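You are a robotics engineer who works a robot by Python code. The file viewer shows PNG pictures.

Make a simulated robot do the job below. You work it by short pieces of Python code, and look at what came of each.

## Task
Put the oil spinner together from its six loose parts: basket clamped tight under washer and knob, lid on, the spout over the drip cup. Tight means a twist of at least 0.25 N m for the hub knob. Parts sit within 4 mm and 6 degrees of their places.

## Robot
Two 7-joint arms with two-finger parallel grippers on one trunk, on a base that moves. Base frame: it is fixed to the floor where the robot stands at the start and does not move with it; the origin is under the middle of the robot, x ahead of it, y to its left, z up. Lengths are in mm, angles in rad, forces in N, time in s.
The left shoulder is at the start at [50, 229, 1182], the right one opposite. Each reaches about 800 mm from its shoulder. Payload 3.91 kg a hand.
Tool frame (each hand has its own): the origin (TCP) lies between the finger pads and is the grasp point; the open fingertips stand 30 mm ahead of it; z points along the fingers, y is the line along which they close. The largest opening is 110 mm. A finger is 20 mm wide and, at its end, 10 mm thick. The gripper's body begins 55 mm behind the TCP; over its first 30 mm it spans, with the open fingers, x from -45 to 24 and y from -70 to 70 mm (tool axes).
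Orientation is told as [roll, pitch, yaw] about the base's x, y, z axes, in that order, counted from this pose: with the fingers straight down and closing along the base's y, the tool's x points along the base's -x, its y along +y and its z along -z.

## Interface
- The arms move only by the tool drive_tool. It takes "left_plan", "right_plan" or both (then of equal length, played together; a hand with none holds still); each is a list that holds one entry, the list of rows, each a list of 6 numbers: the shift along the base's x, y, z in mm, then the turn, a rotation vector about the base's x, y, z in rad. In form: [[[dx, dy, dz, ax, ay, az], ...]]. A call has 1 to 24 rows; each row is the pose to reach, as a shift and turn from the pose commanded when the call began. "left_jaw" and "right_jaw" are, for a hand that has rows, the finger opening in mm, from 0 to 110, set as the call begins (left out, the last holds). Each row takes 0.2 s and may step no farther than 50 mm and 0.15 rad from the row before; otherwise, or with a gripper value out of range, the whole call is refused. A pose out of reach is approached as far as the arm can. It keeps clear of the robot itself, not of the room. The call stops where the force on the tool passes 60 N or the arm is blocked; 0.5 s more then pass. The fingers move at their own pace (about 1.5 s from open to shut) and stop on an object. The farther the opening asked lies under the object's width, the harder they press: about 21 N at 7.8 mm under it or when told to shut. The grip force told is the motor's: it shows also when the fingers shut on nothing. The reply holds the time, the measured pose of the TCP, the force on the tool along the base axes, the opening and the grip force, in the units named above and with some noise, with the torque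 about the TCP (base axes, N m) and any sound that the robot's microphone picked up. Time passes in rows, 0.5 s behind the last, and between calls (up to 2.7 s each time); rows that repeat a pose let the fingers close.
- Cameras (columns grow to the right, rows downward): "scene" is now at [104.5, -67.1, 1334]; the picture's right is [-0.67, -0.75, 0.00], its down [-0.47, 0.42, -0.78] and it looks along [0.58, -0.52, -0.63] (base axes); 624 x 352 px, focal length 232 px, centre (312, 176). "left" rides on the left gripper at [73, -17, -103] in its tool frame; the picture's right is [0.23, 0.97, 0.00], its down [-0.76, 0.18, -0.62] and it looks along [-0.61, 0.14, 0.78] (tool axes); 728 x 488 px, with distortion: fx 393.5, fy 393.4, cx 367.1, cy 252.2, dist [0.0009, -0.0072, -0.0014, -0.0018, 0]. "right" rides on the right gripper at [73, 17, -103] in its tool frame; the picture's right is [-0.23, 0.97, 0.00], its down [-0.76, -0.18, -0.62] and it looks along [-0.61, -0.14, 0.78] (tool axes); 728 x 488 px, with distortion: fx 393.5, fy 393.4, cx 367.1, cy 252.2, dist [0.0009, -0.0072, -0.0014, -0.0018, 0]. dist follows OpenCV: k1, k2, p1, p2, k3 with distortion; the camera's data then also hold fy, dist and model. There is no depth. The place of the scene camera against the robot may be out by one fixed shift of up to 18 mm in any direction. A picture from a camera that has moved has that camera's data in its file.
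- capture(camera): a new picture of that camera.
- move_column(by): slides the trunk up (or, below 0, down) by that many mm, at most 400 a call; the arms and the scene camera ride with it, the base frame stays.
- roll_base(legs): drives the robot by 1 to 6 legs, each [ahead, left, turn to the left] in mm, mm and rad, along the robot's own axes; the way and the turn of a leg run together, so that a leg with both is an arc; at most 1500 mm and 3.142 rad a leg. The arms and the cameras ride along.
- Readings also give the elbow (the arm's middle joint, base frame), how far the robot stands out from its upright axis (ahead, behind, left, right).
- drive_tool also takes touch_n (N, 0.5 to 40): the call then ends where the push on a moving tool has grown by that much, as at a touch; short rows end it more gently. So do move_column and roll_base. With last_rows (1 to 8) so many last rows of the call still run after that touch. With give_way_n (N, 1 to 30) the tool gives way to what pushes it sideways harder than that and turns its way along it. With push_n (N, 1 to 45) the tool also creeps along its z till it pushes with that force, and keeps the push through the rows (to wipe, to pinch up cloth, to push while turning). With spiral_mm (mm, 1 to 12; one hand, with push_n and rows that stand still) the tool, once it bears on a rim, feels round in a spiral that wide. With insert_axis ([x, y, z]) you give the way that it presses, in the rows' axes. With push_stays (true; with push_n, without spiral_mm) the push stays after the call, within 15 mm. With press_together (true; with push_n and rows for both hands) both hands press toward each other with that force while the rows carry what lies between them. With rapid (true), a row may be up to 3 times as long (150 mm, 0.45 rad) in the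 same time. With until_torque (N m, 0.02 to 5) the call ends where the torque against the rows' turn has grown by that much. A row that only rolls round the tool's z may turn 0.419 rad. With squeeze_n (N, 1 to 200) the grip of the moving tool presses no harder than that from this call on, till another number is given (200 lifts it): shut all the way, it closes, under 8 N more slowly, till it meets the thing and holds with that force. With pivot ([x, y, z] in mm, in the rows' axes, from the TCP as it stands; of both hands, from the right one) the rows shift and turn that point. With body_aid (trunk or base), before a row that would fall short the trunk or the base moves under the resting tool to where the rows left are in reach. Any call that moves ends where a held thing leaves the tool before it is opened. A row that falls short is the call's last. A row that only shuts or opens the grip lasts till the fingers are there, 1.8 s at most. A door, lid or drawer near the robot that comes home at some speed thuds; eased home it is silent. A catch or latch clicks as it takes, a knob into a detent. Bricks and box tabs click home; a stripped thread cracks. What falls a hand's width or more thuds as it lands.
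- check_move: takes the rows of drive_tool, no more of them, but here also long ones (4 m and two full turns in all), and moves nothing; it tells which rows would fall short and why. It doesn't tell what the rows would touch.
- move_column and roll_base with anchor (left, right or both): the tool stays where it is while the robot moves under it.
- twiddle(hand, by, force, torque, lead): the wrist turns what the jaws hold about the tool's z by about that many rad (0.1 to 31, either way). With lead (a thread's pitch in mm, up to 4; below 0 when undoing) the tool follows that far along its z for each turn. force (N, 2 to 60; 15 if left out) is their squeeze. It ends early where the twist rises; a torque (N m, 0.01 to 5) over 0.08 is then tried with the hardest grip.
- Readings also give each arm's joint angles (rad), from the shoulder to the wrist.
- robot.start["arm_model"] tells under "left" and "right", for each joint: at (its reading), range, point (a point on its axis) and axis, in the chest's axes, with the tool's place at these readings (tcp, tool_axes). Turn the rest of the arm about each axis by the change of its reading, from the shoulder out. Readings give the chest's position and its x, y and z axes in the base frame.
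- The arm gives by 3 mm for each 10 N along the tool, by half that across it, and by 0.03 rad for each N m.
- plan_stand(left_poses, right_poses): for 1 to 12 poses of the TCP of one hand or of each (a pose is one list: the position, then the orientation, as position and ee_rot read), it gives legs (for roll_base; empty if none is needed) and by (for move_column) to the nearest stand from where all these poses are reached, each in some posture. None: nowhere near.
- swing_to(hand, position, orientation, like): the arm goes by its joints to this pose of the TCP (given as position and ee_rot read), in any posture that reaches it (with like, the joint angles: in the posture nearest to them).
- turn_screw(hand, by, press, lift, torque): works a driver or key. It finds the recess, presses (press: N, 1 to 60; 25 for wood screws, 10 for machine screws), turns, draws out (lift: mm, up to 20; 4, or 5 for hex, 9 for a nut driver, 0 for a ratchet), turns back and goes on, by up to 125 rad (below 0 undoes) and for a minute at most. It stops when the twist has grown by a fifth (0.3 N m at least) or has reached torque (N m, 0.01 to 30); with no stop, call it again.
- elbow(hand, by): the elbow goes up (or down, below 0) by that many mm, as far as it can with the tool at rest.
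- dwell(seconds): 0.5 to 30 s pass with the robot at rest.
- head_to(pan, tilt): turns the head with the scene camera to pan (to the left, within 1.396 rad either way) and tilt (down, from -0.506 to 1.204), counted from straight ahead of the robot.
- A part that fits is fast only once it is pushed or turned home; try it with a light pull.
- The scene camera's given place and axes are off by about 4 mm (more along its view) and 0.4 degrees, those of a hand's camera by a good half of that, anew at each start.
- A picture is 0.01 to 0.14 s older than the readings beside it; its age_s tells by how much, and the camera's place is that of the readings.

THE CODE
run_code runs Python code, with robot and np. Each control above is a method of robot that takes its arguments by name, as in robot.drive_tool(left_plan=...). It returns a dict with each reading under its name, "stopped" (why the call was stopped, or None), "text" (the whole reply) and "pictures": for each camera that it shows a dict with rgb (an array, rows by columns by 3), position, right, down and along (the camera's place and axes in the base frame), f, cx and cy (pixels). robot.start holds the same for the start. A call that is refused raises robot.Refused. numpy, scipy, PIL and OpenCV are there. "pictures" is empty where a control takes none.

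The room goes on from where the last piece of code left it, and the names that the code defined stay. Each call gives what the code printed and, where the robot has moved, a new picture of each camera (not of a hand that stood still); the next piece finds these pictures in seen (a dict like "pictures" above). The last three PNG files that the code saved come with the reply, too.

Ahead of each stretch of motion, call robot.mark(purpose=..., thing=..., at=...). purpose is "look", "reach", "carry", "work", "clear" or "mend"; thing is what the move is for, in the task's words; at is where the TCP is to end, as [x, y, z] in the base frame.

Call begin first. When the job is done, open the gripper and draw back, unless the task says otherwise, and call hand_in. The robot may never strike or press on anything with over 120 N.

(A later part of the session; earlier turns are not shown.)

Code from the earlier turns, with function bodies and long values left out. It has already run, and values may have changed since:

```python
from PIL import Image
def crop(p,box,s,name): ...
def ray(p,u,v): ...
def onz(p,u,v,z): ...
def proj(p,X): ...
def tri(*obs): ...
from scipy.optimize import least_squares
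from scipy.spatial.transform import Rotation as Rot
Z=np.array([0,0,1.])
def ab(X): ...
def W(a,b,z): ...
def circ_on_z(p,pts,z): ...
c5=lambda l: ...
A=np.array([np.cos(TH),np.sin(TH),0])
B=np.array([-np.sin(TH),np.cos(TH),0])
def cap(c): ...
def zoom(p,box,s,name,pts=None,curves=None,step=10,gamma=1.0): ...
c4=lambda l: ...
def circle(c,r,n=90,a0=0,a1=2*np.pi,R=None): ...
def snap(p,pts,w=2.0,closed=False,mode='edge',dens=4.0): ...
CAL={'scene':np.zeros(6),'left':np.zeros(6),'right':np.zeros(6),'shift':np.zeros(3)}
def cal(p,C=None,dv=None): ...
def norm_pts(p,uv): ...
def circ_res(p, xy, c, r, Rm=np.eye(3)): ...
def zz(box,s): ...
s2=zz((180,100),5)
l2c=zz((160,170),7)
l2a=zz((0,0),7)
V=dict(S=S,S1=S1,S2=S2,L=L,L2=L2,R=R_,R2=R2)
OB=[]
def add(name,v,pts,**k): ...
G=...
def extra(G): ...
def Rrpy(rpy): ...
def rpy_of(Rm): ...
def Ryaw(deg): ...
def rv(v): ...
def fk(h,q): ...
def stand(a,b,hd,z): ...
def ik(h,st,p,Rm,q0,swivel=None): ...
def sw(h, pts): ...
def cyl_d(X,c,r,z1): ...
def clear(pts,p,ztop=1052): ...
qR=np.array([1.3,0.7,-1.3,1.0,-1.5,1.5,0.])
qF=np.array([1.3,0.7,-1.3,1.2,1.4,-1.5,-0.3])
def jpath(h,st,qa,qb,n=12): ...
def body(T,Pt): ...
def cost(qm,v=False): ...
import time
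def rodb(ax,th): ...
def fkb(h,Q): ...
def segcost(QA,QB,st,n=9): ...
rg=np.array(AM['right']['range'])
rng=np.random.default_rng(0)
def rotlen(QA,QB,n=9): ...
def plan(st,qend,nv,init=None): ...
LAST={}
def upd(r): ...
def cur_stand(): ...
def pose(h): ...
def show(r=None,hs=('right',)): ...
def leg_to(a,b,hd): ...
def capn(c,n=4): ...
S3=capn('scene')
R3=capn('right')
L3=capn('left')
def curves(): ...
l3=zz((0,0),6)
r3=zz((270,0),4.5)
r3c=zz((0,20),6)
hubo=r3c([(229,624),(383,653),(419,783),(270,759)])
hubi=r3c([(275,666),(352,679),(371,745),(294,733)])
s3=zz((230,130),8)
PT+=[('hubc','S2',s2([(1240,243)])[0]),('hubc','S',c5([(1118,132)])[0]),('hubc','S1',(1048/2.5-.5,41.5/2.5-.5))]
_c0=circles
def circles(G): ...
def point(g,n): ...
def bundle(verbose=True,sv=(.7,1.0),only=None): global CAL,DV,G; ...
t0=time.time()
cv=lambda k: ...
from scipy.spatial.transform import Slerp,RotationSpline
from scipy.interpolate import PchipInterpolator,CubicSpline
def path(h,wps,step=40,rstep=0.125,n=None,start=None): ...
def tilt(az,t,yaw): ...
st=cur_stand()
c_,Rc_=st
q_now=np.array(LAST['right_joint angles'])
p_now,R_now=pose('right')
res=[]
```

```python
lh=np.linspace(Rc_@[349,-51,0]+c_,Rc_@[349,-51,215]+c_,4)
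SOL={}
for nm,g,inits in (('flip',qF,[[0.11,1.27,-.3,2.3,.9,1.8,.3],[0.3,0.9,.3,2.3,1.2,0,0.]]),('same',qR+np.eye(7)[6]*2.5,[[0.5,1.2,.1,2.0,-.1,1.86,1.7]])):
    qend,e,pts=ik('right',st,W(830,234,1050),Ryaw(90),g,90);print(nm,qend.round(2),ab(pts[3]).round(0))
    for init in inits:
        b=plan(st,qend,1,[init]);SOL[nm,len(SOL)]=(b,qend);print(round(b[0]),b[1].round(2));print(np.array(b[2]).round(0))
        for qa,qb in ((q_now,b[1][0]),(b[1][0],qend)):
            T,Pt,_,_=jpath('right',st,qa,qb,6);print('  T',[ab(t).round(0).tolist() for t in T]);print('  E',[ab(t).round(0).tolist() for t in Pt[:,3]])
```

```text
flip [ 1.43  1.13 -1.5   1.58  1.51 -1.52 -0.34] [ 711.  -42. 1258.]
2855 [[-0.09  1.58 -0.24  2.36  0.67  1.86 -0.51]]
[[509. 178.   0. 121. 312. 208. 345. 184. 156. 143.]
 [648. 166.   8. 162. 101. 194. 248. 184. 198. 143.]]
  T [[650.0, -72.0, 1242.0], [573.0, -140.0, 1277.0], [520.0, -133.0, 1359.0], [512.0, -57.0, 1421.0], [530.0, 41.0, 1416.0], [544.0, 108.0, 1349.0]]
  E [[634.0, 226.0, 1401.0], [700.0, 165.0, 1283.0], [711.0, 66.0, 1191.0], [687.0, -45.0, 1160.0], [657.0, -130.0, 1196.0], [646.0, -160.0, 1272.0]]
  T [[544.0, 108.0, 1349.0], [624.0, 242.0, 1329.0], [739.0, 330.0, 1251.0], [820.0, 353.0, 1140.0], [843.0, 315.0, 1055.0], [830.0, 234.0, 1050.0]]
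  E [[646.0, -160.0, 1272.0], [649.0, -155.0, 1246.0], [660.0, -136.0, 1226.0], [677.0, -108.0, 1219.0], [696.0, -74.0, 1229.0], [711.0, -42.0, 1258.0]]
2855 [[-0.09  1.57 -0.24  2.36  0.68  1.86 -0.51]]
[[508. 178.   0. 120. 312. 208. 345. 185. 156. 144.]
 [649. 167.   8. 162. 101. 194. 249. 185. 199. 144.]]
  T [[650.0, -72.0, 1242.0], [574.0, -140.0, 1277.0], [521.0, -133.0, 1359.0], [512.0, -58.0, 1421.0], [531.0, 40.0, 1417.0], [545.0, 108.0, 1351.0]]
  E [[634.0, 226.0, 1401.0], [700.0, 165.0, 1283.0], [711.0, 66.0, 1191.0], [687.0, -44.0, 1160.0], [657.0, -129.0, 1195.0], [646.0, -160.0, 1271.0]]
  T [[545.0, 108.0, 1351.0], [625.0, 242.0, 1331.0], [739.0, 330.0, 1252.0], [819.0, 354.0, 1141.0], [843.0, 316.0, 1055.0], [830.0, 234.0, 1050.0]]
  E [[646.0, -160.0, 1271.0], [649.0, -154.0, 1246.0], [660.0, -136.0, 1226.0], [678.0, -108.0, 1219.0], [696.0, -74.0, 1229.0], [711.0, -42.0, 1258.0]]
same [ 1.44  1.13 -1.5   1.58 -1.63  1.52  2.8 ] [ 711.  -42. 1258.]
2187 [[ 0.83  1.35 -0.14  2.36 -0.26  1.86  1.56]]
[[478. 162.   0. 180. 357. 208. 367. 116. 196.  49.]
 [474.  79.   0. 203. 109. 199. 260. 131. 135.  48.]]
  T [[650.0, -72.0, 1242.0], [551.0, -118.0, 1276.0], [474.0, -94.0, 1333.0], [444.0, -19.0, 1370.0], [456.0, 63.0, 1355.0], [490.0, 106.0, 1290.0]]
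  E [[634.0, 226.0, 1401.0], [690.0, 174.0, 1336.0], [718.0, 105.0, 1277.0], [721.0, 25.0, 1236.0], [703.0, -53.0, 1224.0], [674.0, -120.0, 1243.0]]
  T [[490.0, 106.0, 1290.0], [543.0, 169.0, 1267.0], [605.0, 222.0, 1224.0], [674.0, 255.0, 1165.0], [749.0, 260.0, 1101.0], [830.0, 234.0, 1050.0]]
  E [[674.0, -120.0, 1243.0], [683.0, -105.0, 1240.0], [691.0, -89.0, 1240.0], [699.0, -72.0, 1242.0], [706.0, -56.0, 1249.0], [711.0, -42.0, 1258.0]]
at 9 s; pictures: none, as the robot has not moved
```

```python
_sc=segcost
def segcost(QA,QB,st,n=9):
    J,I=_sc(QA,QB,st,n);N=len(QA)
    Q=(QA[:,None]+(QB-QA)[:,None]*np.linspace(0,1,n)[None,:,None]).reshape(-1,7)
    T,Rm,Pt=fkb('right',Q);d=Pt[:,3]-Pt[:,1];s=np.clip(((T-Pt[:,1])*d).sum(1)/(d*d).sum(1),0,1)
    du=np.linalg.norm(T-Pt[:,1]-s[:,None]*d,axis=1).reshape(N,n).min(1)
    return J+.3*np.maximum(0,175-du)**2+.3*np.maximum(0,170-I[:,7])**2,np.c_[I,du]
qend,e,pts=ik('right',st,W(830,234,1030),Ryaw(95),qR+np.eye(7)[6]*2.5,90);print(qend.round(2),ab(pts[3]).round(0))
b=plan(st,qend,1,[[0.6,1.1,.1,2.0,-.1,1.86,1.7]]);print(round(b[0]),b[1].round(2));print(np.array(b[2]).round(0))
qm=b[1][0]
for qa,qb in ((q_now,qm),(qm,qend)):
    T,Pt,_,_=jpath('right',st,qa,qb,6);print('  T',[ab(t).round(0).tolist() for t in T]);print('  E',[ab(t).round(0).tolist() for t in Pt[:,3]]);print('  W',[ab(t).round(0).tolist() for t in Pt[:,5]])
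x,Rm,_=fk('right',qm);pm=Rc_@x+c_;om=rpy_of(Rc_@Rm);print(pm,om)
```

```text
[ 1.36  1.12 -1.47  1.57 -1.66  1.48  2.71] [ 711.  -41. 1248.]
2360 [[ 0.82  1.16  0.12  1.98 -0.1   1.86  1.49]]
[[465. 162.   0. 160. 339. 208. 361. 181. 174. 181.  69.]
 [542. 110.   0. 175.  90. 198. 260. 196. 178. 148.  69.]]
  T [[650.0, -72.0, 1242.0], [580.0, -123.0, 1277.0], [522.0, -122.0, 1343.0], [497.0, -68.0, 1406.0], [511.0, 20.0, 1431.0], [555.0, 102.0, 1396.0]]
  E [[634.0, 226.0, 1401.0], [686.0, 184.0, 1335.0], [714.0, 125.0, 1274.0], [720.0, 55.0, 1227.0], [709.0, -18.0, 1205.0], [688.0, -84.0, 1210.0]]
  W [[650.0, -73.0, 1432.0], [642.0, -89.0, 1454.0], [641.0, -77.0, 1484.0], [656.0, -38.0, 1506.0], [687.0, 17.0, 1503.0], [729.0, 70.0, 1464.0]]
  T [[555.0, 102.0, 1396.0], [598.0, 187.0, 1354.0], [647.0, 253.0, 1282.0], [701.0, 285.0, 1192.0], [763.0, 277.0, 1102.0], [830.0, 234.0, 1030.0]]
  E [[688.0, -84.0, 1210.0], [694.0, -73.0, 1216.0], [700.0, -62.0, 1223.0], [704.0, -53.0, 1230.0], [708.0, -46.0, 1239.0], [711.0, -41.0, 1248.0]]
  W [[729.0, 70.0, 1464.0], [760.0, 126.0, 1432.0], [783.0, 174.0, 1389.0], [801.0, 211.0, 1336.0], [816.0, 232.0, 1279.0], [830.0, 234.0, 1220.0]]
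[ 549.31  -127.948 1396.311] [-1.157 -0.469 -2.358]
at 9 s; pictures: none, as the robot has not moved
```

```python
robot.mark(purpose='reach',thing='drum with the spout',at=W(836,234,905).tolist())
try:
    show(robot.swing_to(hand='right',position=pm.tolist(),orientation=om.tolist(),like=qm.tolist()))
    if LAST['stopped'] is None and np.abs(np.array(LAST['right_joint angles'])-qm).max()<0.3:
        show(robot.swing_to(hand='right',position=W(830,234,1030).tolist(),orientation=rpy_of(Ryaw(95)).tolist(),like=qend.tolist()))
except robot.Refused as e: print('refused',e)
```

```text
t 13.5 stand [ 216.  172. 1277.] 45.1
right [ 555.3  101.4 1397.5] rpy [ -66.6  -26.8 -111.5] F [-0.9 -0.5 -0.3] T [0. 0. 0.] w 110.0 g 0.1
   q [ 0.44  2.17 -0.2   1.98  0.24  1.93  0.41] elbow [ 557. -179. 1441.] sw 108
at 14 s; pictures: scene, right
```

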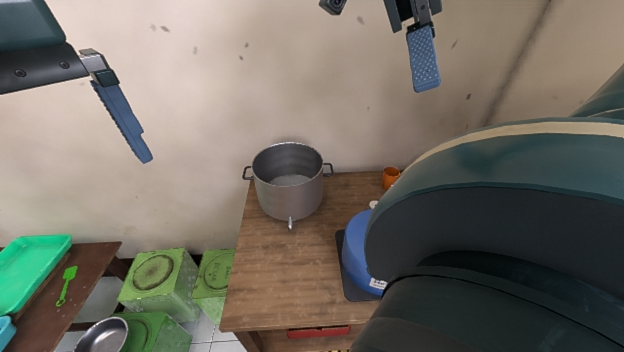

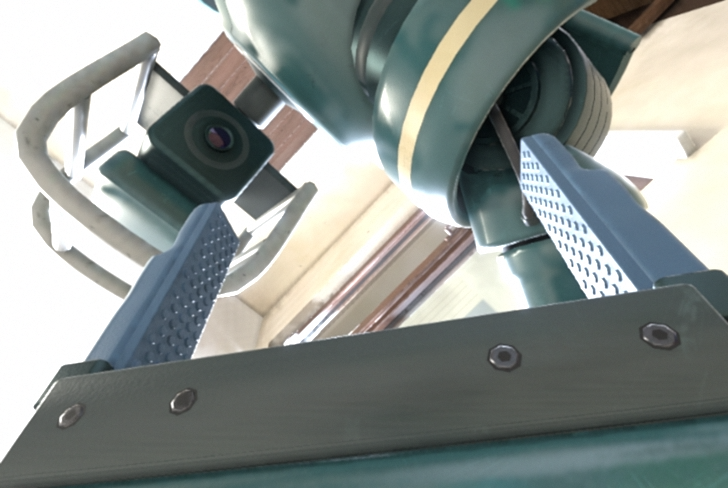

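```python
def sim(h,rows,every=1,ztop=1052):
    p0,R_0=pose(h);q=np.array(LAST[h+'_joint angles']);st=cur_stand()
    for i,rw in enumerate(rows):
        q,e,pts=ik(h,st,p0+rw[:3],rv(rw[3:])@R_0,q)
        if i%every==0 or i==len(rows)-1: print(i,ab(p0+rw[:3]).round(0),round(e,1),q.round(2),'E',ab(pts[3]).round(0),'sw',round(sw(h,pts)),list(clear(pts,p0+rw[:3],ztop).values()))
rows=path('right',[(W(735,195,1220),tilt(190,20,160)),(W(832,234,1050),Ryaw(91))],rstep=.135)
print(len(rows));sim('right',rows,2);print(robot.check_move(right_plan=[rows[:24]])['text'])
print(jpath('right',st,np.array(LAST['right_joint angles']),qend)[2:])
```

```text
22
0 [ 564.  107. 1391.] 0.0 [ 0.41  2.17 -0.19  1.96  0.2   1.92  0.43] E [ 561. -172. 1443.] sw 109 [276, 442, 333]
2 [ 600.  126. 1362.] 0.0 [ 0.28  2.2  -0.13  1.89  0.05  1.85  0.53] E [ 571. -154. 1455.] sw 113 [276, 419, 351]
4 [ 633.  144. 1333.] 0.0 [ 0.14  2.24 -0.08  1.83 -0.09  1.76  0.64] E [ 582. -133. 1468.] sw 118 [276, 396, 372]
6 [ 664.  161. 1302.] 0.0 [ 0.01  2.28 -0.02  1.79 -0.22  1.66  0.78] E [ 593. -108. 1479.] sw 124 [276, 374, 397]
8 [ 694.  176. 1271.] 0.0 [-0.13  2.34  0.04  1.75 -0.34  1.57  0.95] E [ 605.  -78. 1488.] sw 129 [276, 354, 427]
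10 [ 721.  189. 1238.] 0.0 [-0.28  2.4   0.1   1.72 -0.45  1.49  1.14] E [ 618.  -43. 1493.] sw 135 [274, 335, 462]
12 [ 746.  200. 1205.] 0.0 [-0.39  2.46  0.1   1.68 -0.5   1.38  1.34] E [ 629.  -13. 1493.] sw 140 [254, 314, 492]
14 [ 769.  210. 1171.] 0.0 [-0.47  2.55  0.    1.66 -0.42  1.2   1.48] E [ 632.   18. 1496.] sw 149 [233, 290, 523]
16 [ 790.  219. 1135.] 0.0 [-0.57  2.53  0.02  1.64 -0.48  1.06  1.75] E [ 648.   29. 1480.] sw 150 [214, 268, 534]
18 [ 810.  227. 1098.] 0.0 [-0.67  2.53  0.05  1.62 -0.56  0.94  2.04] E [ 662.   43. 1463.] sw 151 [200, 250, 548]
20 [ 828.  233. 1060.] 0.0 [-0.79  2.53  0.09  1.58 -0.67  0.83  2.37] E [ 677.   58. 1441.] sw 152 [190, 237, 551]
21 [ 832.  234. 1050.] 0.0 [-0.82  2.54  0.1   1.57 -0.68  0.81  2.45] E [ 679.   65. 1436.] sw 153 [189, 235, 551]
every row is in reach
(np.float64(55.3190255058021), np.float64(0.0))
at 14 s; pictures: scene
```

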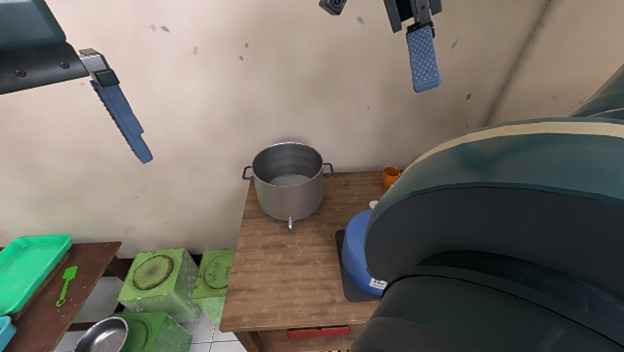

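```python
qend=ik('right',st,W(826,234,1085),Ryaw(95),qend,88)[0];print(qend.round(2))
try: show(robot.swing_to(hand='right',position=W(826,234,1085).tolist(),orientation=rpy_of(Ryaw(95)).tolist(),like=qend.tolist()))
except robot.Refused as e: print('refused',e)
R4=capn('right');V['R4']=R4
zoom(cal(R4),(0,0,728,400),2.2,'a.png',curves=curves(),step=50)
```

```text
[ 1.5   1.14 -1.49  1.6  -1.6   1.59  2.73]
t 16.7 stand [ 216.  172. 1277.] 45.0
right [ 826.   233.7 1085.8] rpy [-0.2 -0.1 94.7] F [ 0.5  1.1 -0.3] T [ 0.01  0.02 -0.02] w 110.0 g 0.1
   q [ 1.48  1.14 -1.45  1.6  -1.61  1.6   2.74] elbow [ 713.  -43. 1264.] sw 87
at 17 s; pictures: scene, right, a.png
```

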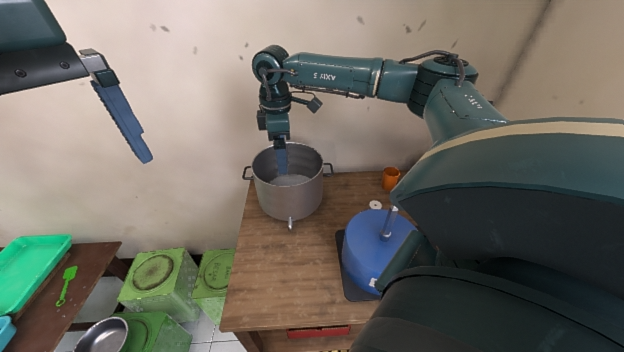

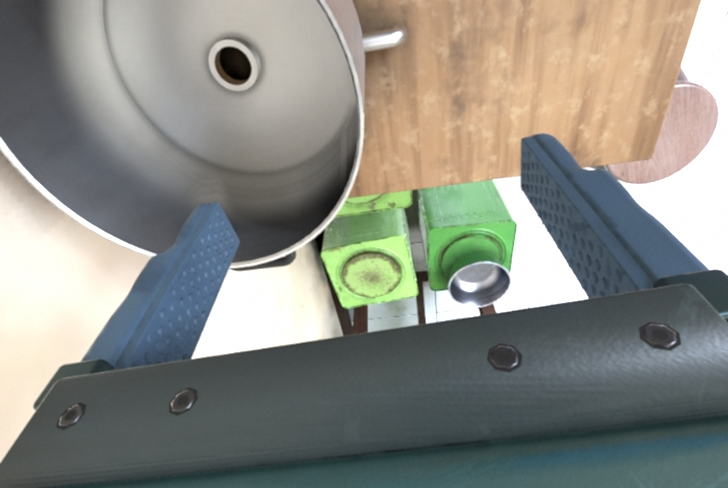

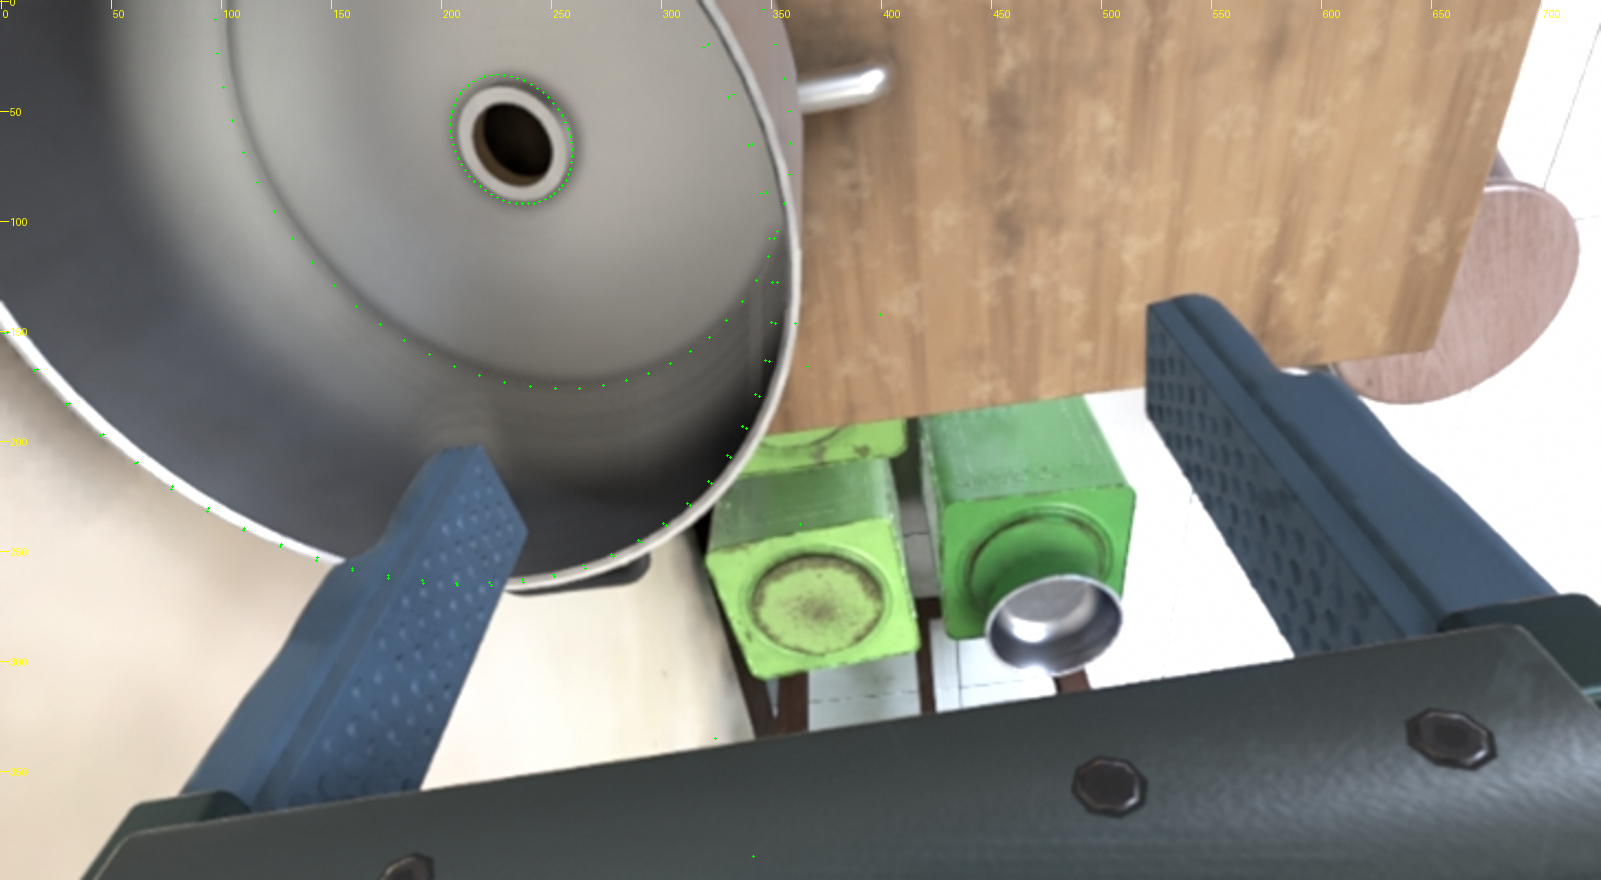

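```python
r4=zz((0,0),2.2)
add('potrim','R4',r4([(708,8),(750,88),(783,180),(797,270),(785,380),(735,475),(650,548),(530,584)]),mode='ridge')
add('potrimI','R4',r4([(8,312),(60,385),(140,462),(240,523),(335,556)]),w=2.5)
add('pothole','R4',r4([(473,133),(482,109),(503,102),(533,114),(552,143),(547,175),(522,187),(490,170)]),closed=True,dens=3)
add('potholeO','R4',r4([(458,130),(470,97),(502,86),(542,102),(568,142),(562,184),(525,202),(482,183)]),closed=True,dens=3)
add('potholeO','L3',l3([(250,535),(247,580),(275,630),(325,668),(385,679)]),w=1.5,dens=2)
G['pothole']=np.array([16.,22,800]);G['odo']=np.zeros(6)
def circles(G):
    d=_c0(G);p=G['pot'];h=G['pothole'];d['pothole']=(W(p[0],p[1],h[2]),h[0]);d['potholeO']=(W(p[0],p[1],h[2]),h[1]);return d
STN={'S':0,'S1':0,'L':0,'R':0,'S2':1,'L2':1,'R2':1}
def odo(p,g,k):
    if k not in STN: return p
    o=g['odo'][3*STN[k]:3*STN[k]+3];Rz=rv([0,0,o[2]/1000]);c0=W(216,100,0);q=dict(p)
    q['position']=Rz@(p['position']-c0)+c0+W(o[0],o[1],0)
    for n in('right','down','along'): q[n]=Rz@p[n]
    return q
def extra(G): return [(G['lidknob'][0]-G['lid'][0])/.3,(G['lidknob'][1]-G['lid'][1])/.3,*(G['odo']/3)]
def bundle(verbose=True,sv=(.5,.8),only=None):
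    global G,CAL,DV
    gk=list(G);ck=list(CAL);vk=sorted({o[1] for o in OB}|{o[1] for o in PT})
    x0=np.concatenate([np.array(G[k],float) for k in gk]+[CAL[k] for k in ck]+[DV.get(k,np.zeros(6)) for k in vk])
    def un(x):
        i=0;g={};c={};d={}
        for k in gk: g[k]=x[i:i+len(G[k])];i+=len(G[k])
        for k in ck: c[k]=x[i:i+len(CAL[k])];i+=len(CAL[k])
        for k in vk: d[k]=x[i:i+6];i+=6
        return g,c,d
    def f(x,rep=False):
        g,c,d=un(x);cc=circles(g);vs={k:odo(cal(V[k],c,d[k]),g,k) for k in vk};R=[]
        for n,v,xy,_ in OB:
            e=circ_res(vs[v],xy,*cc[n]); R.append(e/(1.2 if n.endswith('bot') else 0.8 if n=='basetop' else 0.4)*np.sqrt(min(1,6/len(e))))
            if rep and np.sqrt((e**2).mean())>0.6: print(n,v,len(e),e.mean().round(2),e.std().round(2))
        for n,v,uv in PT:
            e=proj(vs[v],point(g,n))[0]-uv; R.append(e/0.8)
            if rep and np.abs(e).max()>1: print(n,v,e)
        R+= [c['scene']/[2.5,2.5,4,4,4,4],c['left']/[1.4,1.4,2.3,2.5,2.5,2.5],c['right']/[1.4,1.4,2.3,2.5,2.5,2.5],c['shift']/8,extra(g)]
        R+=[d[k]/np.repeat(sv,3) for k in vk]
        return np.concatenate(R)
    r=least_squares(f,x0,loss='soft_l1',f_scale=2,x_scale='jac',max_nfev=25)
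    G,CAL,DV=un(r.x); f(r.x,verbose)
    sd=un(np.sqrt(np.diag(np.linalg.pinv(r.jac.T@r.jac))))
    if verbose:
        for k in (only or G): print(k,G[k].round(1),'+-',sd[0][k].round(1))
        for k in CAL: print(k,CAL[k].round(1),'+-',sd[1][k].round(1))
        print('cost',round(r.cost,1),{k:float(np.abs(v).max().round(1)) for k,v in DV.items()})
bundle()
cv=lambda k:odo(cal(V[k],None,DV.get(k)),G,k)
print('spout bend',[ab(x) if i==0 else x for i,x in enumerate(tri((cv('S3'),*s3([(482,780)])[0]),(cv('L3'),*l3([(748,225)])[0]),(cv('R3'),*r3([(922,985)])[0]),(cv('R4'),*r4([(876,82)])[0])))])
```

```text
potbot S2 7 -0.59 0.8
basetop R2 14 -0.43 0.86
basebot S2 16 -0.23 1.35
basebot L 16 -0.04 0.83
basetop R3 36 0.68 0.95
basetop S3 10 0.28 0.56
potrimI R4 33 -0.51 2.59
pot [944.5 231.9 800.3 952.4 115.5] +- [1.7 1.3 2.4 2.  0.5]
base [680.7 -17.7 790.9 896.2  98.2  98.5] +- [1.3 1.3 3.2 2.3 0.5 0.9]
lid [ 672.6 -347.9  794.5  118.1] +- [1.8 2.  2.7 0.5]
washer [883.7 -67.5 793.1  21.2] +- [1.9 1.6 2.6 0.2]
bask [ 947.5 -332.8  891.9   91.6] +- [2.3 2.2 2.5 0.4]
lidknob [ 672.6 -347.9  830.    18.9] +- [1.8 2.  2.6 0.3]
knob [ 901.1 -143.2  804.7] +- [2.6 1.8 3.2]
ringc [ 680.6 -165.2  795.9] +- [1.9 1.7 2.9]
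sq [1014.    14.1   -0.7 1039.1] +- [2.  0.3 1.5 2.3]
hub [883.   28.4  14.3  20.2] +- [2.5 0.7 0.7 1.2]
pothole [ 15.5  21.  815.2] +- [0.1 0.2 2.4]
odo [ 1.5  0.3 -1.3 -0.3 -1.4  1.1] +- [1.3 1.4 2.  0.8 1.2 1.5]
scene [  2.1  -1.4  10.8   3.4 -11.8   0.8] +- [2.3 2.4 3.6 2.  2.2 1.6]
left [-1.5  0.  -4.7 -2.8 -1.2  2.3] +- [1.1 1.1 1.8 1.4 1.8 1.8]
right [ 0.2 -0.7  1.2 -0.9  4.2  0.7] +- [1.2 1.1 1.6 1.3 1.7 1.6]
shift [-0.1 -2.  -7.7] +- [2.7 2.9 4. ]
cost 170.2 {'L': 0.6, 'L2': 0.5, 'L3': 1.2, 'R': 0.1, 'R2': 0.6, 'R3': 0.6, 'R4': 0.4, 'S': 0.9, 'S1': 0.1, 'S2': 0.9, 'S3': 0.7}
spout bend [array([798.471, 231.57 , 802.   ]), [0.7, 1.2, 0.6, 0.9]]
at 17 s; pictures: none, as the robot has not moved
```

```python
OB[:]=[o for o in OB if not(o[0]=='potrimI' and o[1]=='R4')]
zoom(cv('R4'),(0,0,420,290),4,'a.png',step=20)
add('potrimI','R4',r4([(10,312),(62,383),(142,459),(241,519),(335,553)]),w=1.2)
_cal=cal
def cal(p,C=None,dv=None):
    C=C or CAL;q=_cal(p,C,dv);k=1+C['foc'][['scene','left','right'].index(p['cam'])]/1000
    q['f']=p['f']*k;q['fy']=p.get('fy',p['f'])*k;q['k']=k;return q
_cr=circ_res
def circ_res(p,xy,*a): return _cr(p,xy/p.get('k',1),*a)
CAL['foc']=np.zeros(3)
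def extra(G): return [(G['lidknob'][0]-G['lid'][0])/.3,(G['lidknob'][1]-G['lid'][1])/.3,*(G['odo']/1)]
bundle()
```

```text
potbot S2 7 -0.56 0.84
basetop S 8 0.55 0.28
basetop R2 14 -0.36 0.95
basebot S2 16 -0.08 1.36
basebot L 16 -0.01 0.82
basetop R3 36 0.64 1.06
basetop S3 10 0.26 0.56
potrim R4 36 0.51 0.6
ringc R [0.638 1.027]
pot [946.1 232.2 799.3 950.8 115.5] +- [1.6 1.3 2.4 2.  0.4]
base [681.9 -17.8 789.4 894.6  98.6  98.7] +- [1.3 1.2 3.1 2.2 0.4 0.9]
lid [ 673.8 -348.4  793.4  118.3] +- [1.7 1.7 2.5 0.4]
washer [885.7 -67.6 791.6  21.3] +- [1.8 1.5 2.5 0.2]
bask [ 949.6 -333.3  890.5   91.8] +- [2.2 2.  2.4 0.4]
lidknob [ 673.7 -348.5  829.    18.9] +- [1.7 1.7 2.5 0.3]
knob [ 903.2 -143.3  803.3] +- [2.6 1.7 3.1]
ringc [ 682.1 -165.5  794.3] +- [1.9 1.5 2.8]
sq [1011.9   14.2   -0.7 1037.4] +- [2.  0.3 1.5 2.3]
hub [881.6  28.5  14.4  20.4] +- [2.5 0.7 0.7 1.2]
pothole [ 15.5  21.  815.5] +- [0.1 0.2 2.4]
odo [ 0.2  0.  -0.4 -0.2 -0.6  0.3] +- [0.8 0.8 0.9 0.6 0.7 0.8]
scene [  2.4  -0.6   4.3   4.9 -11.5  -0. ] +- [2.4 2.3 4.1 2.1 2.2 1.5]
left [-0.8 -1.1 -3.6 -4.5 -4.   0.5] +- [1.1 1.1 2.1 1.6 2.4 1.6]
right [-0.9 -1.  -2.3 -2.7  4.2 -0. ] +- [1.2 1.1 1.9 1.4 1.7 1.5]
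shift [ 0.1 -1.5 -7.5] +- [2.6 2.9 3.8]
foc [12.2  1.9  9.1] +- [6.2 5.4 3. ]
cost 105.0 {'L': 0.6, 'L2': 0.4, 'L3': 0.7, 'R': 0.1, 'R2': 0.6, 'R3': 0.4, 'R4': 0.8, 'S': 0.6, 'S1': 0.0, 'S2': 0.7, 'S3': 0.6}
at 17 s; pictures: a.png
```

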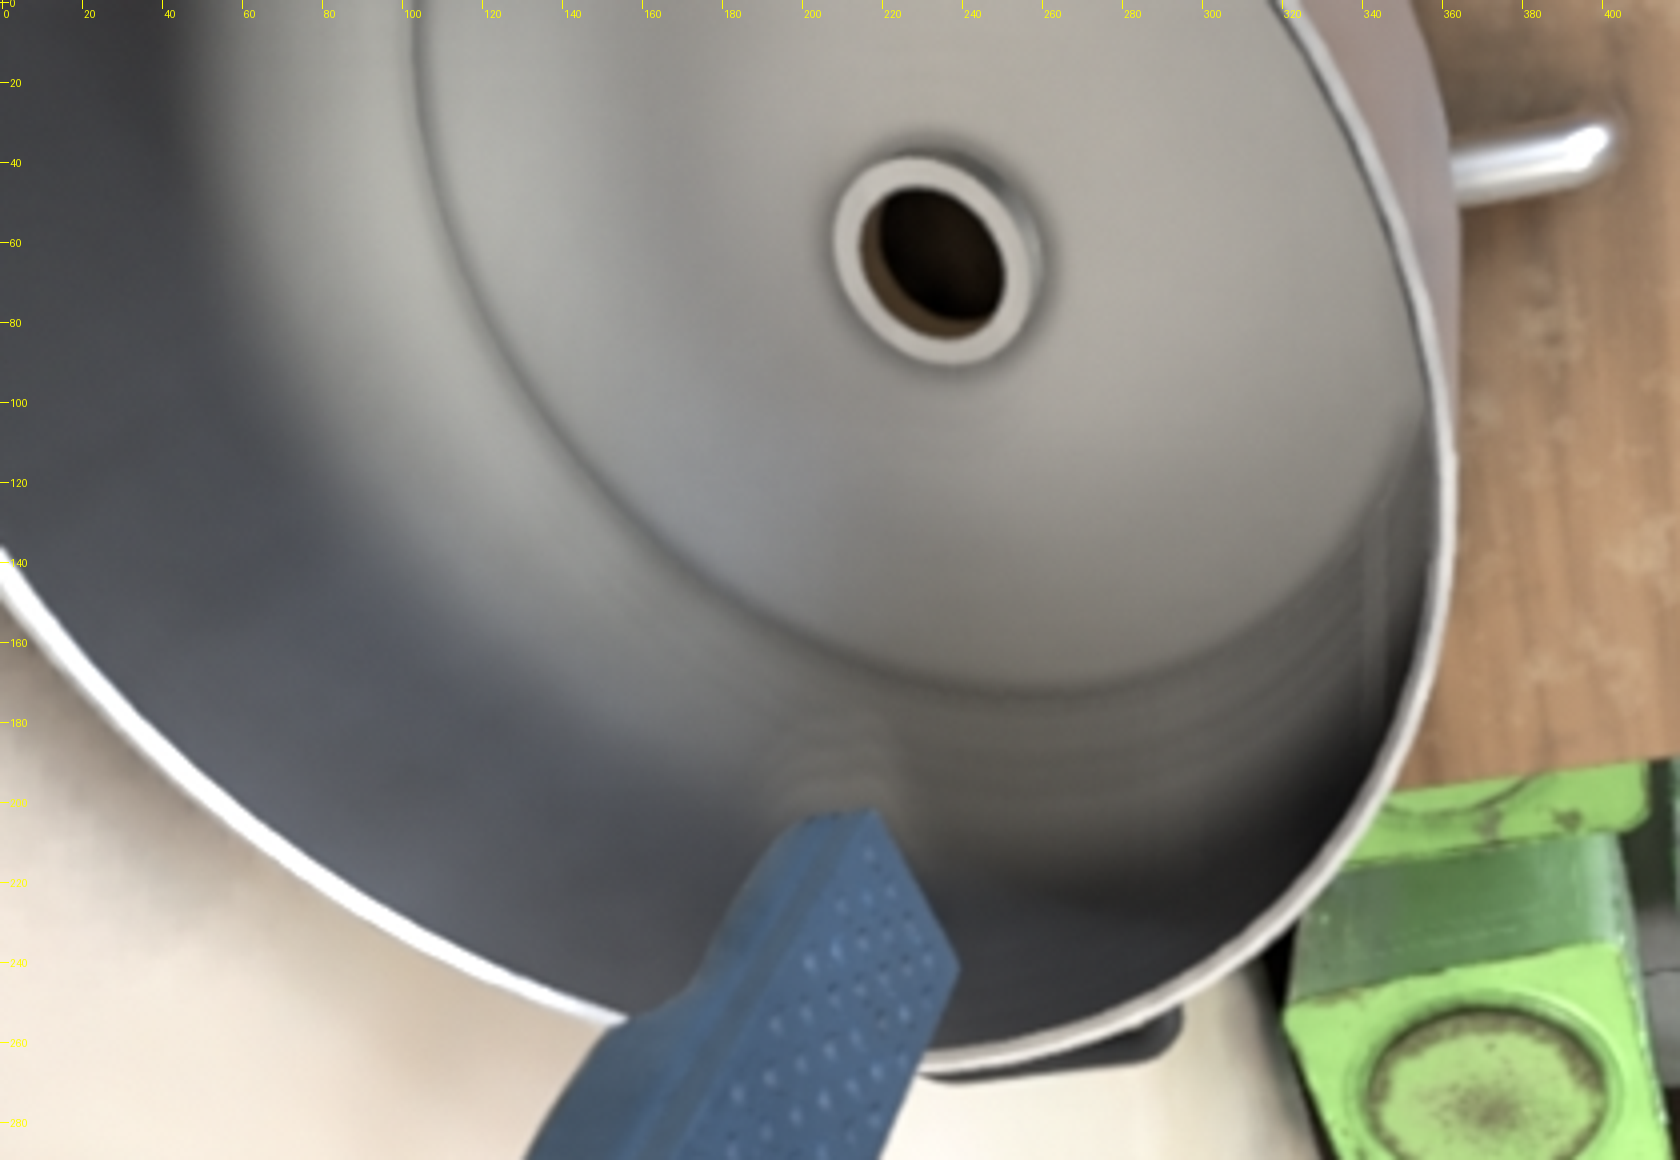

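```python
def go(h,wps,jaw=None,n=None,step=40,rstep=0.125,hold=0,**k):
    rows=path(h,wps,step=step,rstep=rstep,n=n);rows+=[rows[-1]]*hold
    kw={h+'_plan':[rows]}
    if jaw is not None: kw[h+'_jaw']=jaw
    r=robot.drive_tool(**kw,**k);show(r,(h,));return r
robot.mark(purpose='reach',thing='drum with the spout',at=W(832,232,911).tolist())
r=go('right',[(W(832,232,1000),Ryaw(90.3)),(W(832,232,911),None)],jaw=36,step=32)
R5=capn('right');V['R5']=R5
zoom(cal(R5),(0,0,560,380),3,'a.png',curves=curves(),step=20)
```

```text
> right joints allow a turn about the tool's z of: [0.175, -5.76]
t 18.7 stand [ 216.  172. 1277.] 45.0
right [831.6 232.  909.7] rpy [ 0.1  0.2 90.7] F [ 0.6 -0.2  0. ] T [ 0.01 -0.02 -0.01] w 35.5 g 0.1
   q [ 1.15  1.03 -1.53  1.4  -1.74  1.22  2.74] elbow [ 707.  -19. 1207.] sw 97
at 19 s; pictures: scene, right, a.png
```

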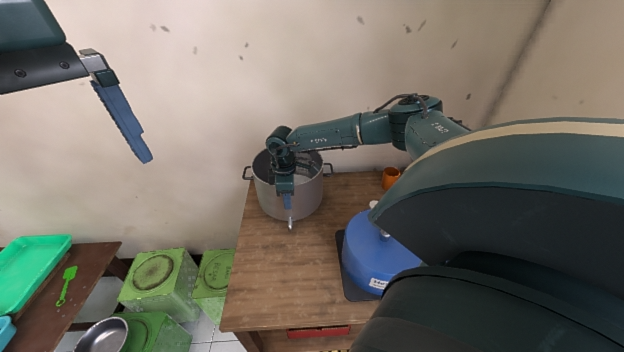

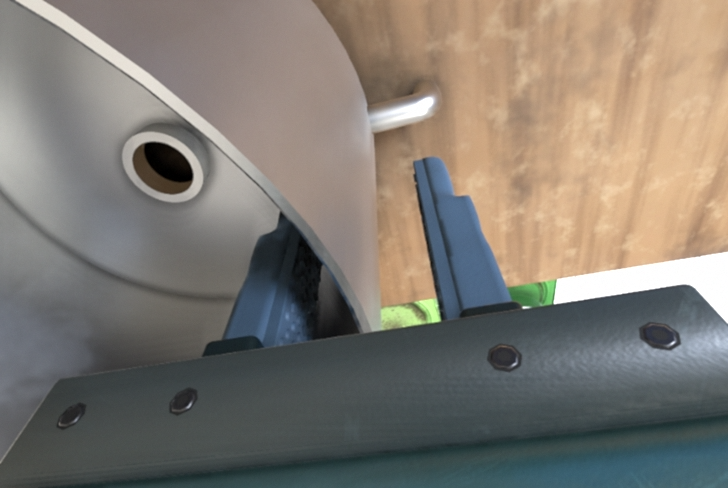

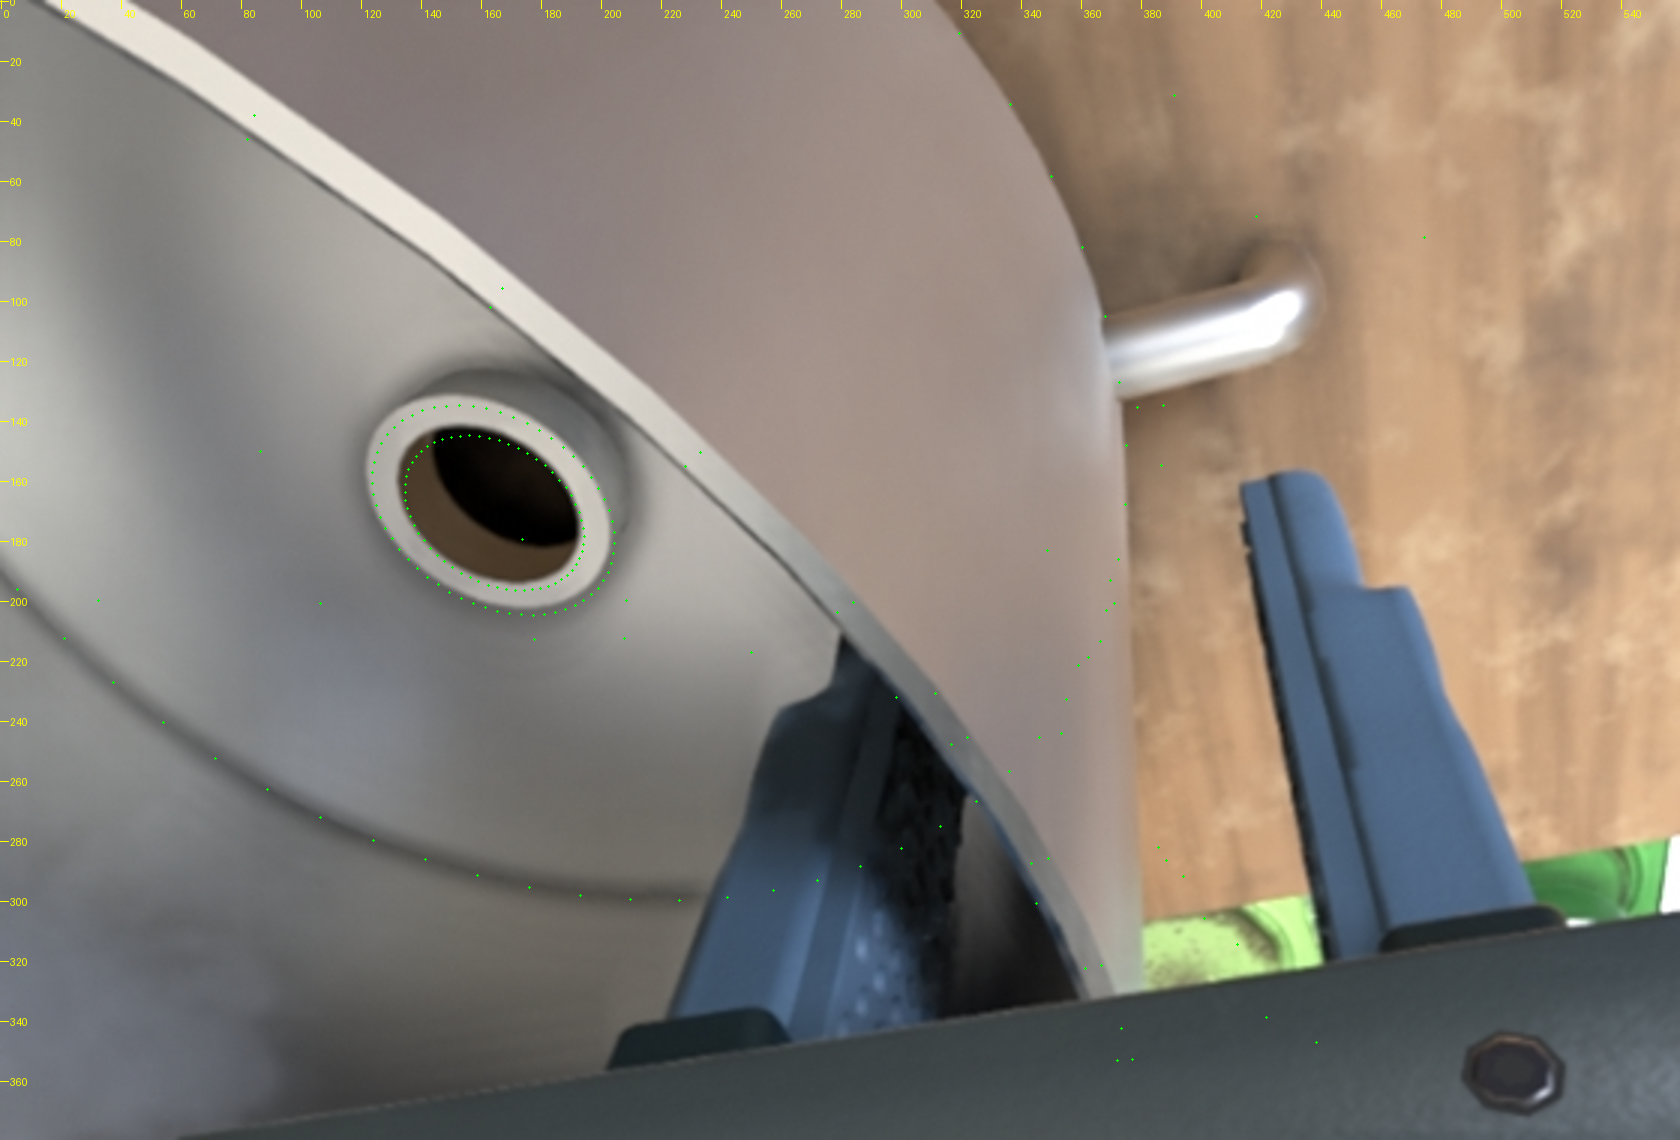

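```python
r5=zz((0,0),3)
add('potrimO','R5',r5([(140,10),(300,125),(450,225),(600,350),(750,495),(880,625),(1000,785),(1100,960)]),w=3)
add('potrimI','R5',r5([(60,12),(200,100),(420,252),(600,395),(770,550)]),w=2)
add('pothole','R5',r5([(399,480),(415,440),(462,426),(525,444),(572,492),(577,548),(530,582),(465,570),(418,530)]),closed=True)
add('potholeO','R5',r5([(366,470),(390,414),(455,395),(540,420),(600,485),(605,562),(540,607),(455,592),(390,540)]),closed=True)
add('potbot','R5',r5([(940,8),(1005,95),(1060,190),(1097,290)]),w=3)
G['pott']=np.array([2.5])
def circles(G):
    d=_c0(G);p=G['pot'];h=G['pothole'];d['pothole']=(W(p[0],p[1],h[2]),h[0]);d['potholeO']=(W(p[0],p[1],h[2]),h[1])
    c=W(p[0],p[1],p[3]);t=G['pott'][0];d.update(potrimO=(c,p[4]),potrim=(c,p[4]-t/2),potrimI=(c,p[4]-t));return d
bundle(only=['pot','pott','pothole','base','sq','washer'])
print('wall centre',G['pot'][0]-G['pot'][4]+G['pott'][0]/2)
robot.mark(purpose='carry',thing='drum with the spout',at=W(682,-132,1006).tolist())
d=W(G['pot'][0]-G['pot'][4]+G['pott'][0]/2,G['pot'][1],0)-pose('right')[0]*[1,1,0]
show(robot.drive_tool(right_plan=[[[d[0],d[1],0,0,0,0]]*4],right_jaw=0))
show(robot.drive_tool(right_plan=[[[0,0,z,0,0,0] for z in (4,10,18,28,36,40)]]))
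R6=capn('right');L6=capn('left');S6=capn('scene')
```

```text
potbot S2 7 -0.56 0.82
basetop S 8 0.58 0.26
basetop R2 14 -0.4 0.92
basebot S2 16 -0.09 1.34
basebot L 16 -0.01 0.82
basetop R3 36 0.66 1.05
basetop S3 10 0.25 0.57
potrim R4 36 0.72 0.57
ringc R [0.611 1.022]
pot [946.8 231.5 798.9 951.1 115.3] +- [1.4 1.2 2.  1.7 0.4]
pott [2.1] +- [0.1]
pothole [ 15.6  21.  815.3] +- [0.1 0.1 1.9]
base [682.2 -18.5 789.5 895.1  98.5  98.8] +- [1.2 1.1 2.9 2.  0.4 0.9]
sq [1012.5   14.1   -0.9 1038.2] +- [1.9 0.3 1.5 2.1]
washer [886.2 -68.8 792.   21.3] +- [1.7 1.4 2.3 0.2]
scene [  2.4  -0.6   4.5   5.2 -10.7  -0.2] +- [2.4 2.3 4.1 2.1 2.1 1.4]
left [-1.4 -0.7 -3.8 -4.5 -3.7  0.8] +- [1.1 1.1 2.  1.6 2.3 1.6]
right [-0.6 -0.7 -0.6 -2.8  1.9 -0.5] +- [1.  1.1 1.7 1.  1.4 1.5]
shift [-0.3 -1.3 -6.5] +- [2.6 2.8 3.7]
foc [12.   0.3  2.8] +- [6.2 5.2 2.3]
cost 125.7 {'L': 0.6, 'L2': 0.5, 'L3': 0.9, 'R': 0.2, 'R2': 0.6, 'R3': 0.4, 'R4': 1.0, 'R5': 1.0, 'S': 0.5, 'S1': 0.1, 'S2': 0.7, 'S3': 0.5}
wall centre 832.5712108726382
  > right joints allow a turn about the tool's z of: [0.175, -5.76]
t 19.5 stand [ 216.  172. 1277.] 45.0
right [831.6 232.8 909.5] rpy [ 0.   0.2 90.5] F [-1.2  0.3  0. ] T [-0.01 -0.09 -0.2 ] w 3.7 g 21.2
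   q [ 1.15  1.03 -1.53  1.4  -1.74  1.22  2.75] elbow [ 707.  -19. 1207.] sw 97
  > right joints allow a turn about the tool's z of: [0.175, -5.76]
t 21.2 stand [ 216.  172. 1277.] 45.1
right [832.4 230.4 948.4] rpy [ 0.3  0.1 90.8] F [0.6 0.8 0.3] T [0.05 0.1  0.05] w 3.6 g 20.6
   q [ 1.21  1.07 -1.5   1.47 -1.71  1.31  2.75] elbow [ 710.  -32. 1220.] sw 94
at 21 s; pictures: scene, right
```

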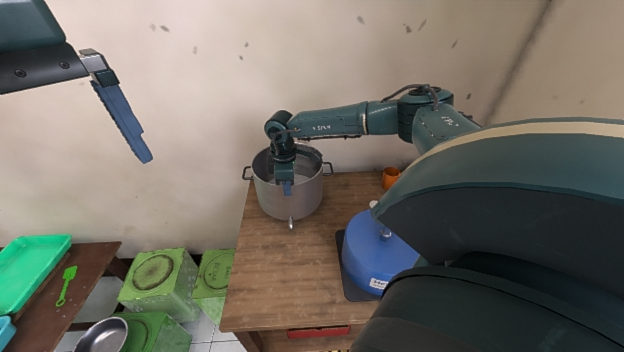

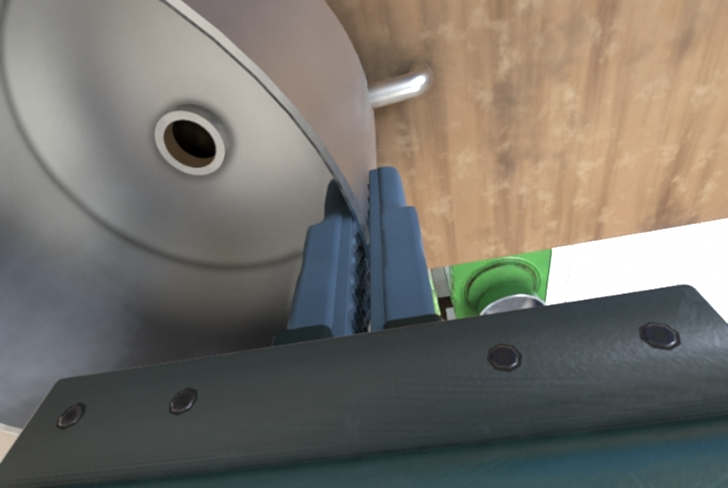

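```python
zoom(cal(R6),(100,0,520,360),4,'a.png',curves=curves()[:3]+curves()[-3:],step=20,gamma=.8)
im=Image.new('RGB',(1440,920));im.paste(zoom(cal(L3),(0,0,180,230),4,None,curves=curves()[:3],gamma=.8),(0,0));im.paste(zoom(cal(L6),(0,0,180,230),4,None,curves=curves()[:3],gamma=.8),(720,0));im.save('b.png')
zoom(cal(S6),(230,110,350,240),8,'c.png',curves=curves()[:3])
print(LAST['text'])
```

```text
clock: 21.2
left_position: [609.6, 152.4, 1301.8]
left_ee_rot: [-0.001, 0.0, 0.376]
left_force: [0.2, 0.6, 0.2]
left_wrist_torque: [-0.03, 0.03, 0.01]
left_grip_width: 110.0
left_gripper_force: 0.1
left_joint angles: [1.972, 0.086, -1.316, 1.557, -1.159, 1.843, -1.559]
left_elbow: [489.4, 413.8, 1404.0]
right_position: [855.3, -120.5, 948.4]
right_ee_rot: [0.005, 0.001, 1.174]
right_force: [0.9, 0.5, 0.3]
right_wrist_torque: [0.08, 0.07, 0.05]
right_grip_width: 3.6
right_gripper_force: 20.6
right_joint angles: [1.211, 1.073, -1.501, 1.468, -1.714, 1.311, 2.751]
right_elbow: [638.8, -312.0, 1220.4]
right joints allow a turn about the tool's z of: [0.175, -5.76]
trunk travel left (down, up): [-497.0, 6.0]
robot x, y, heading: [266.4, 71.5, 0.377]
stands out: [535.0, 295.0, 295.0, 551.0]
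chest position: [266.8, 71.9, 1277.1]
chest axes: [[0.9301, 0.3673, -0.0005], [-0.3673, 0.9301, 0.0005], [0.0007, -0.0002, 1.0]]
head pan, tilt: [-0.85, 0.723]
at 21 s; pictures: a.png, b.png, c.png
```

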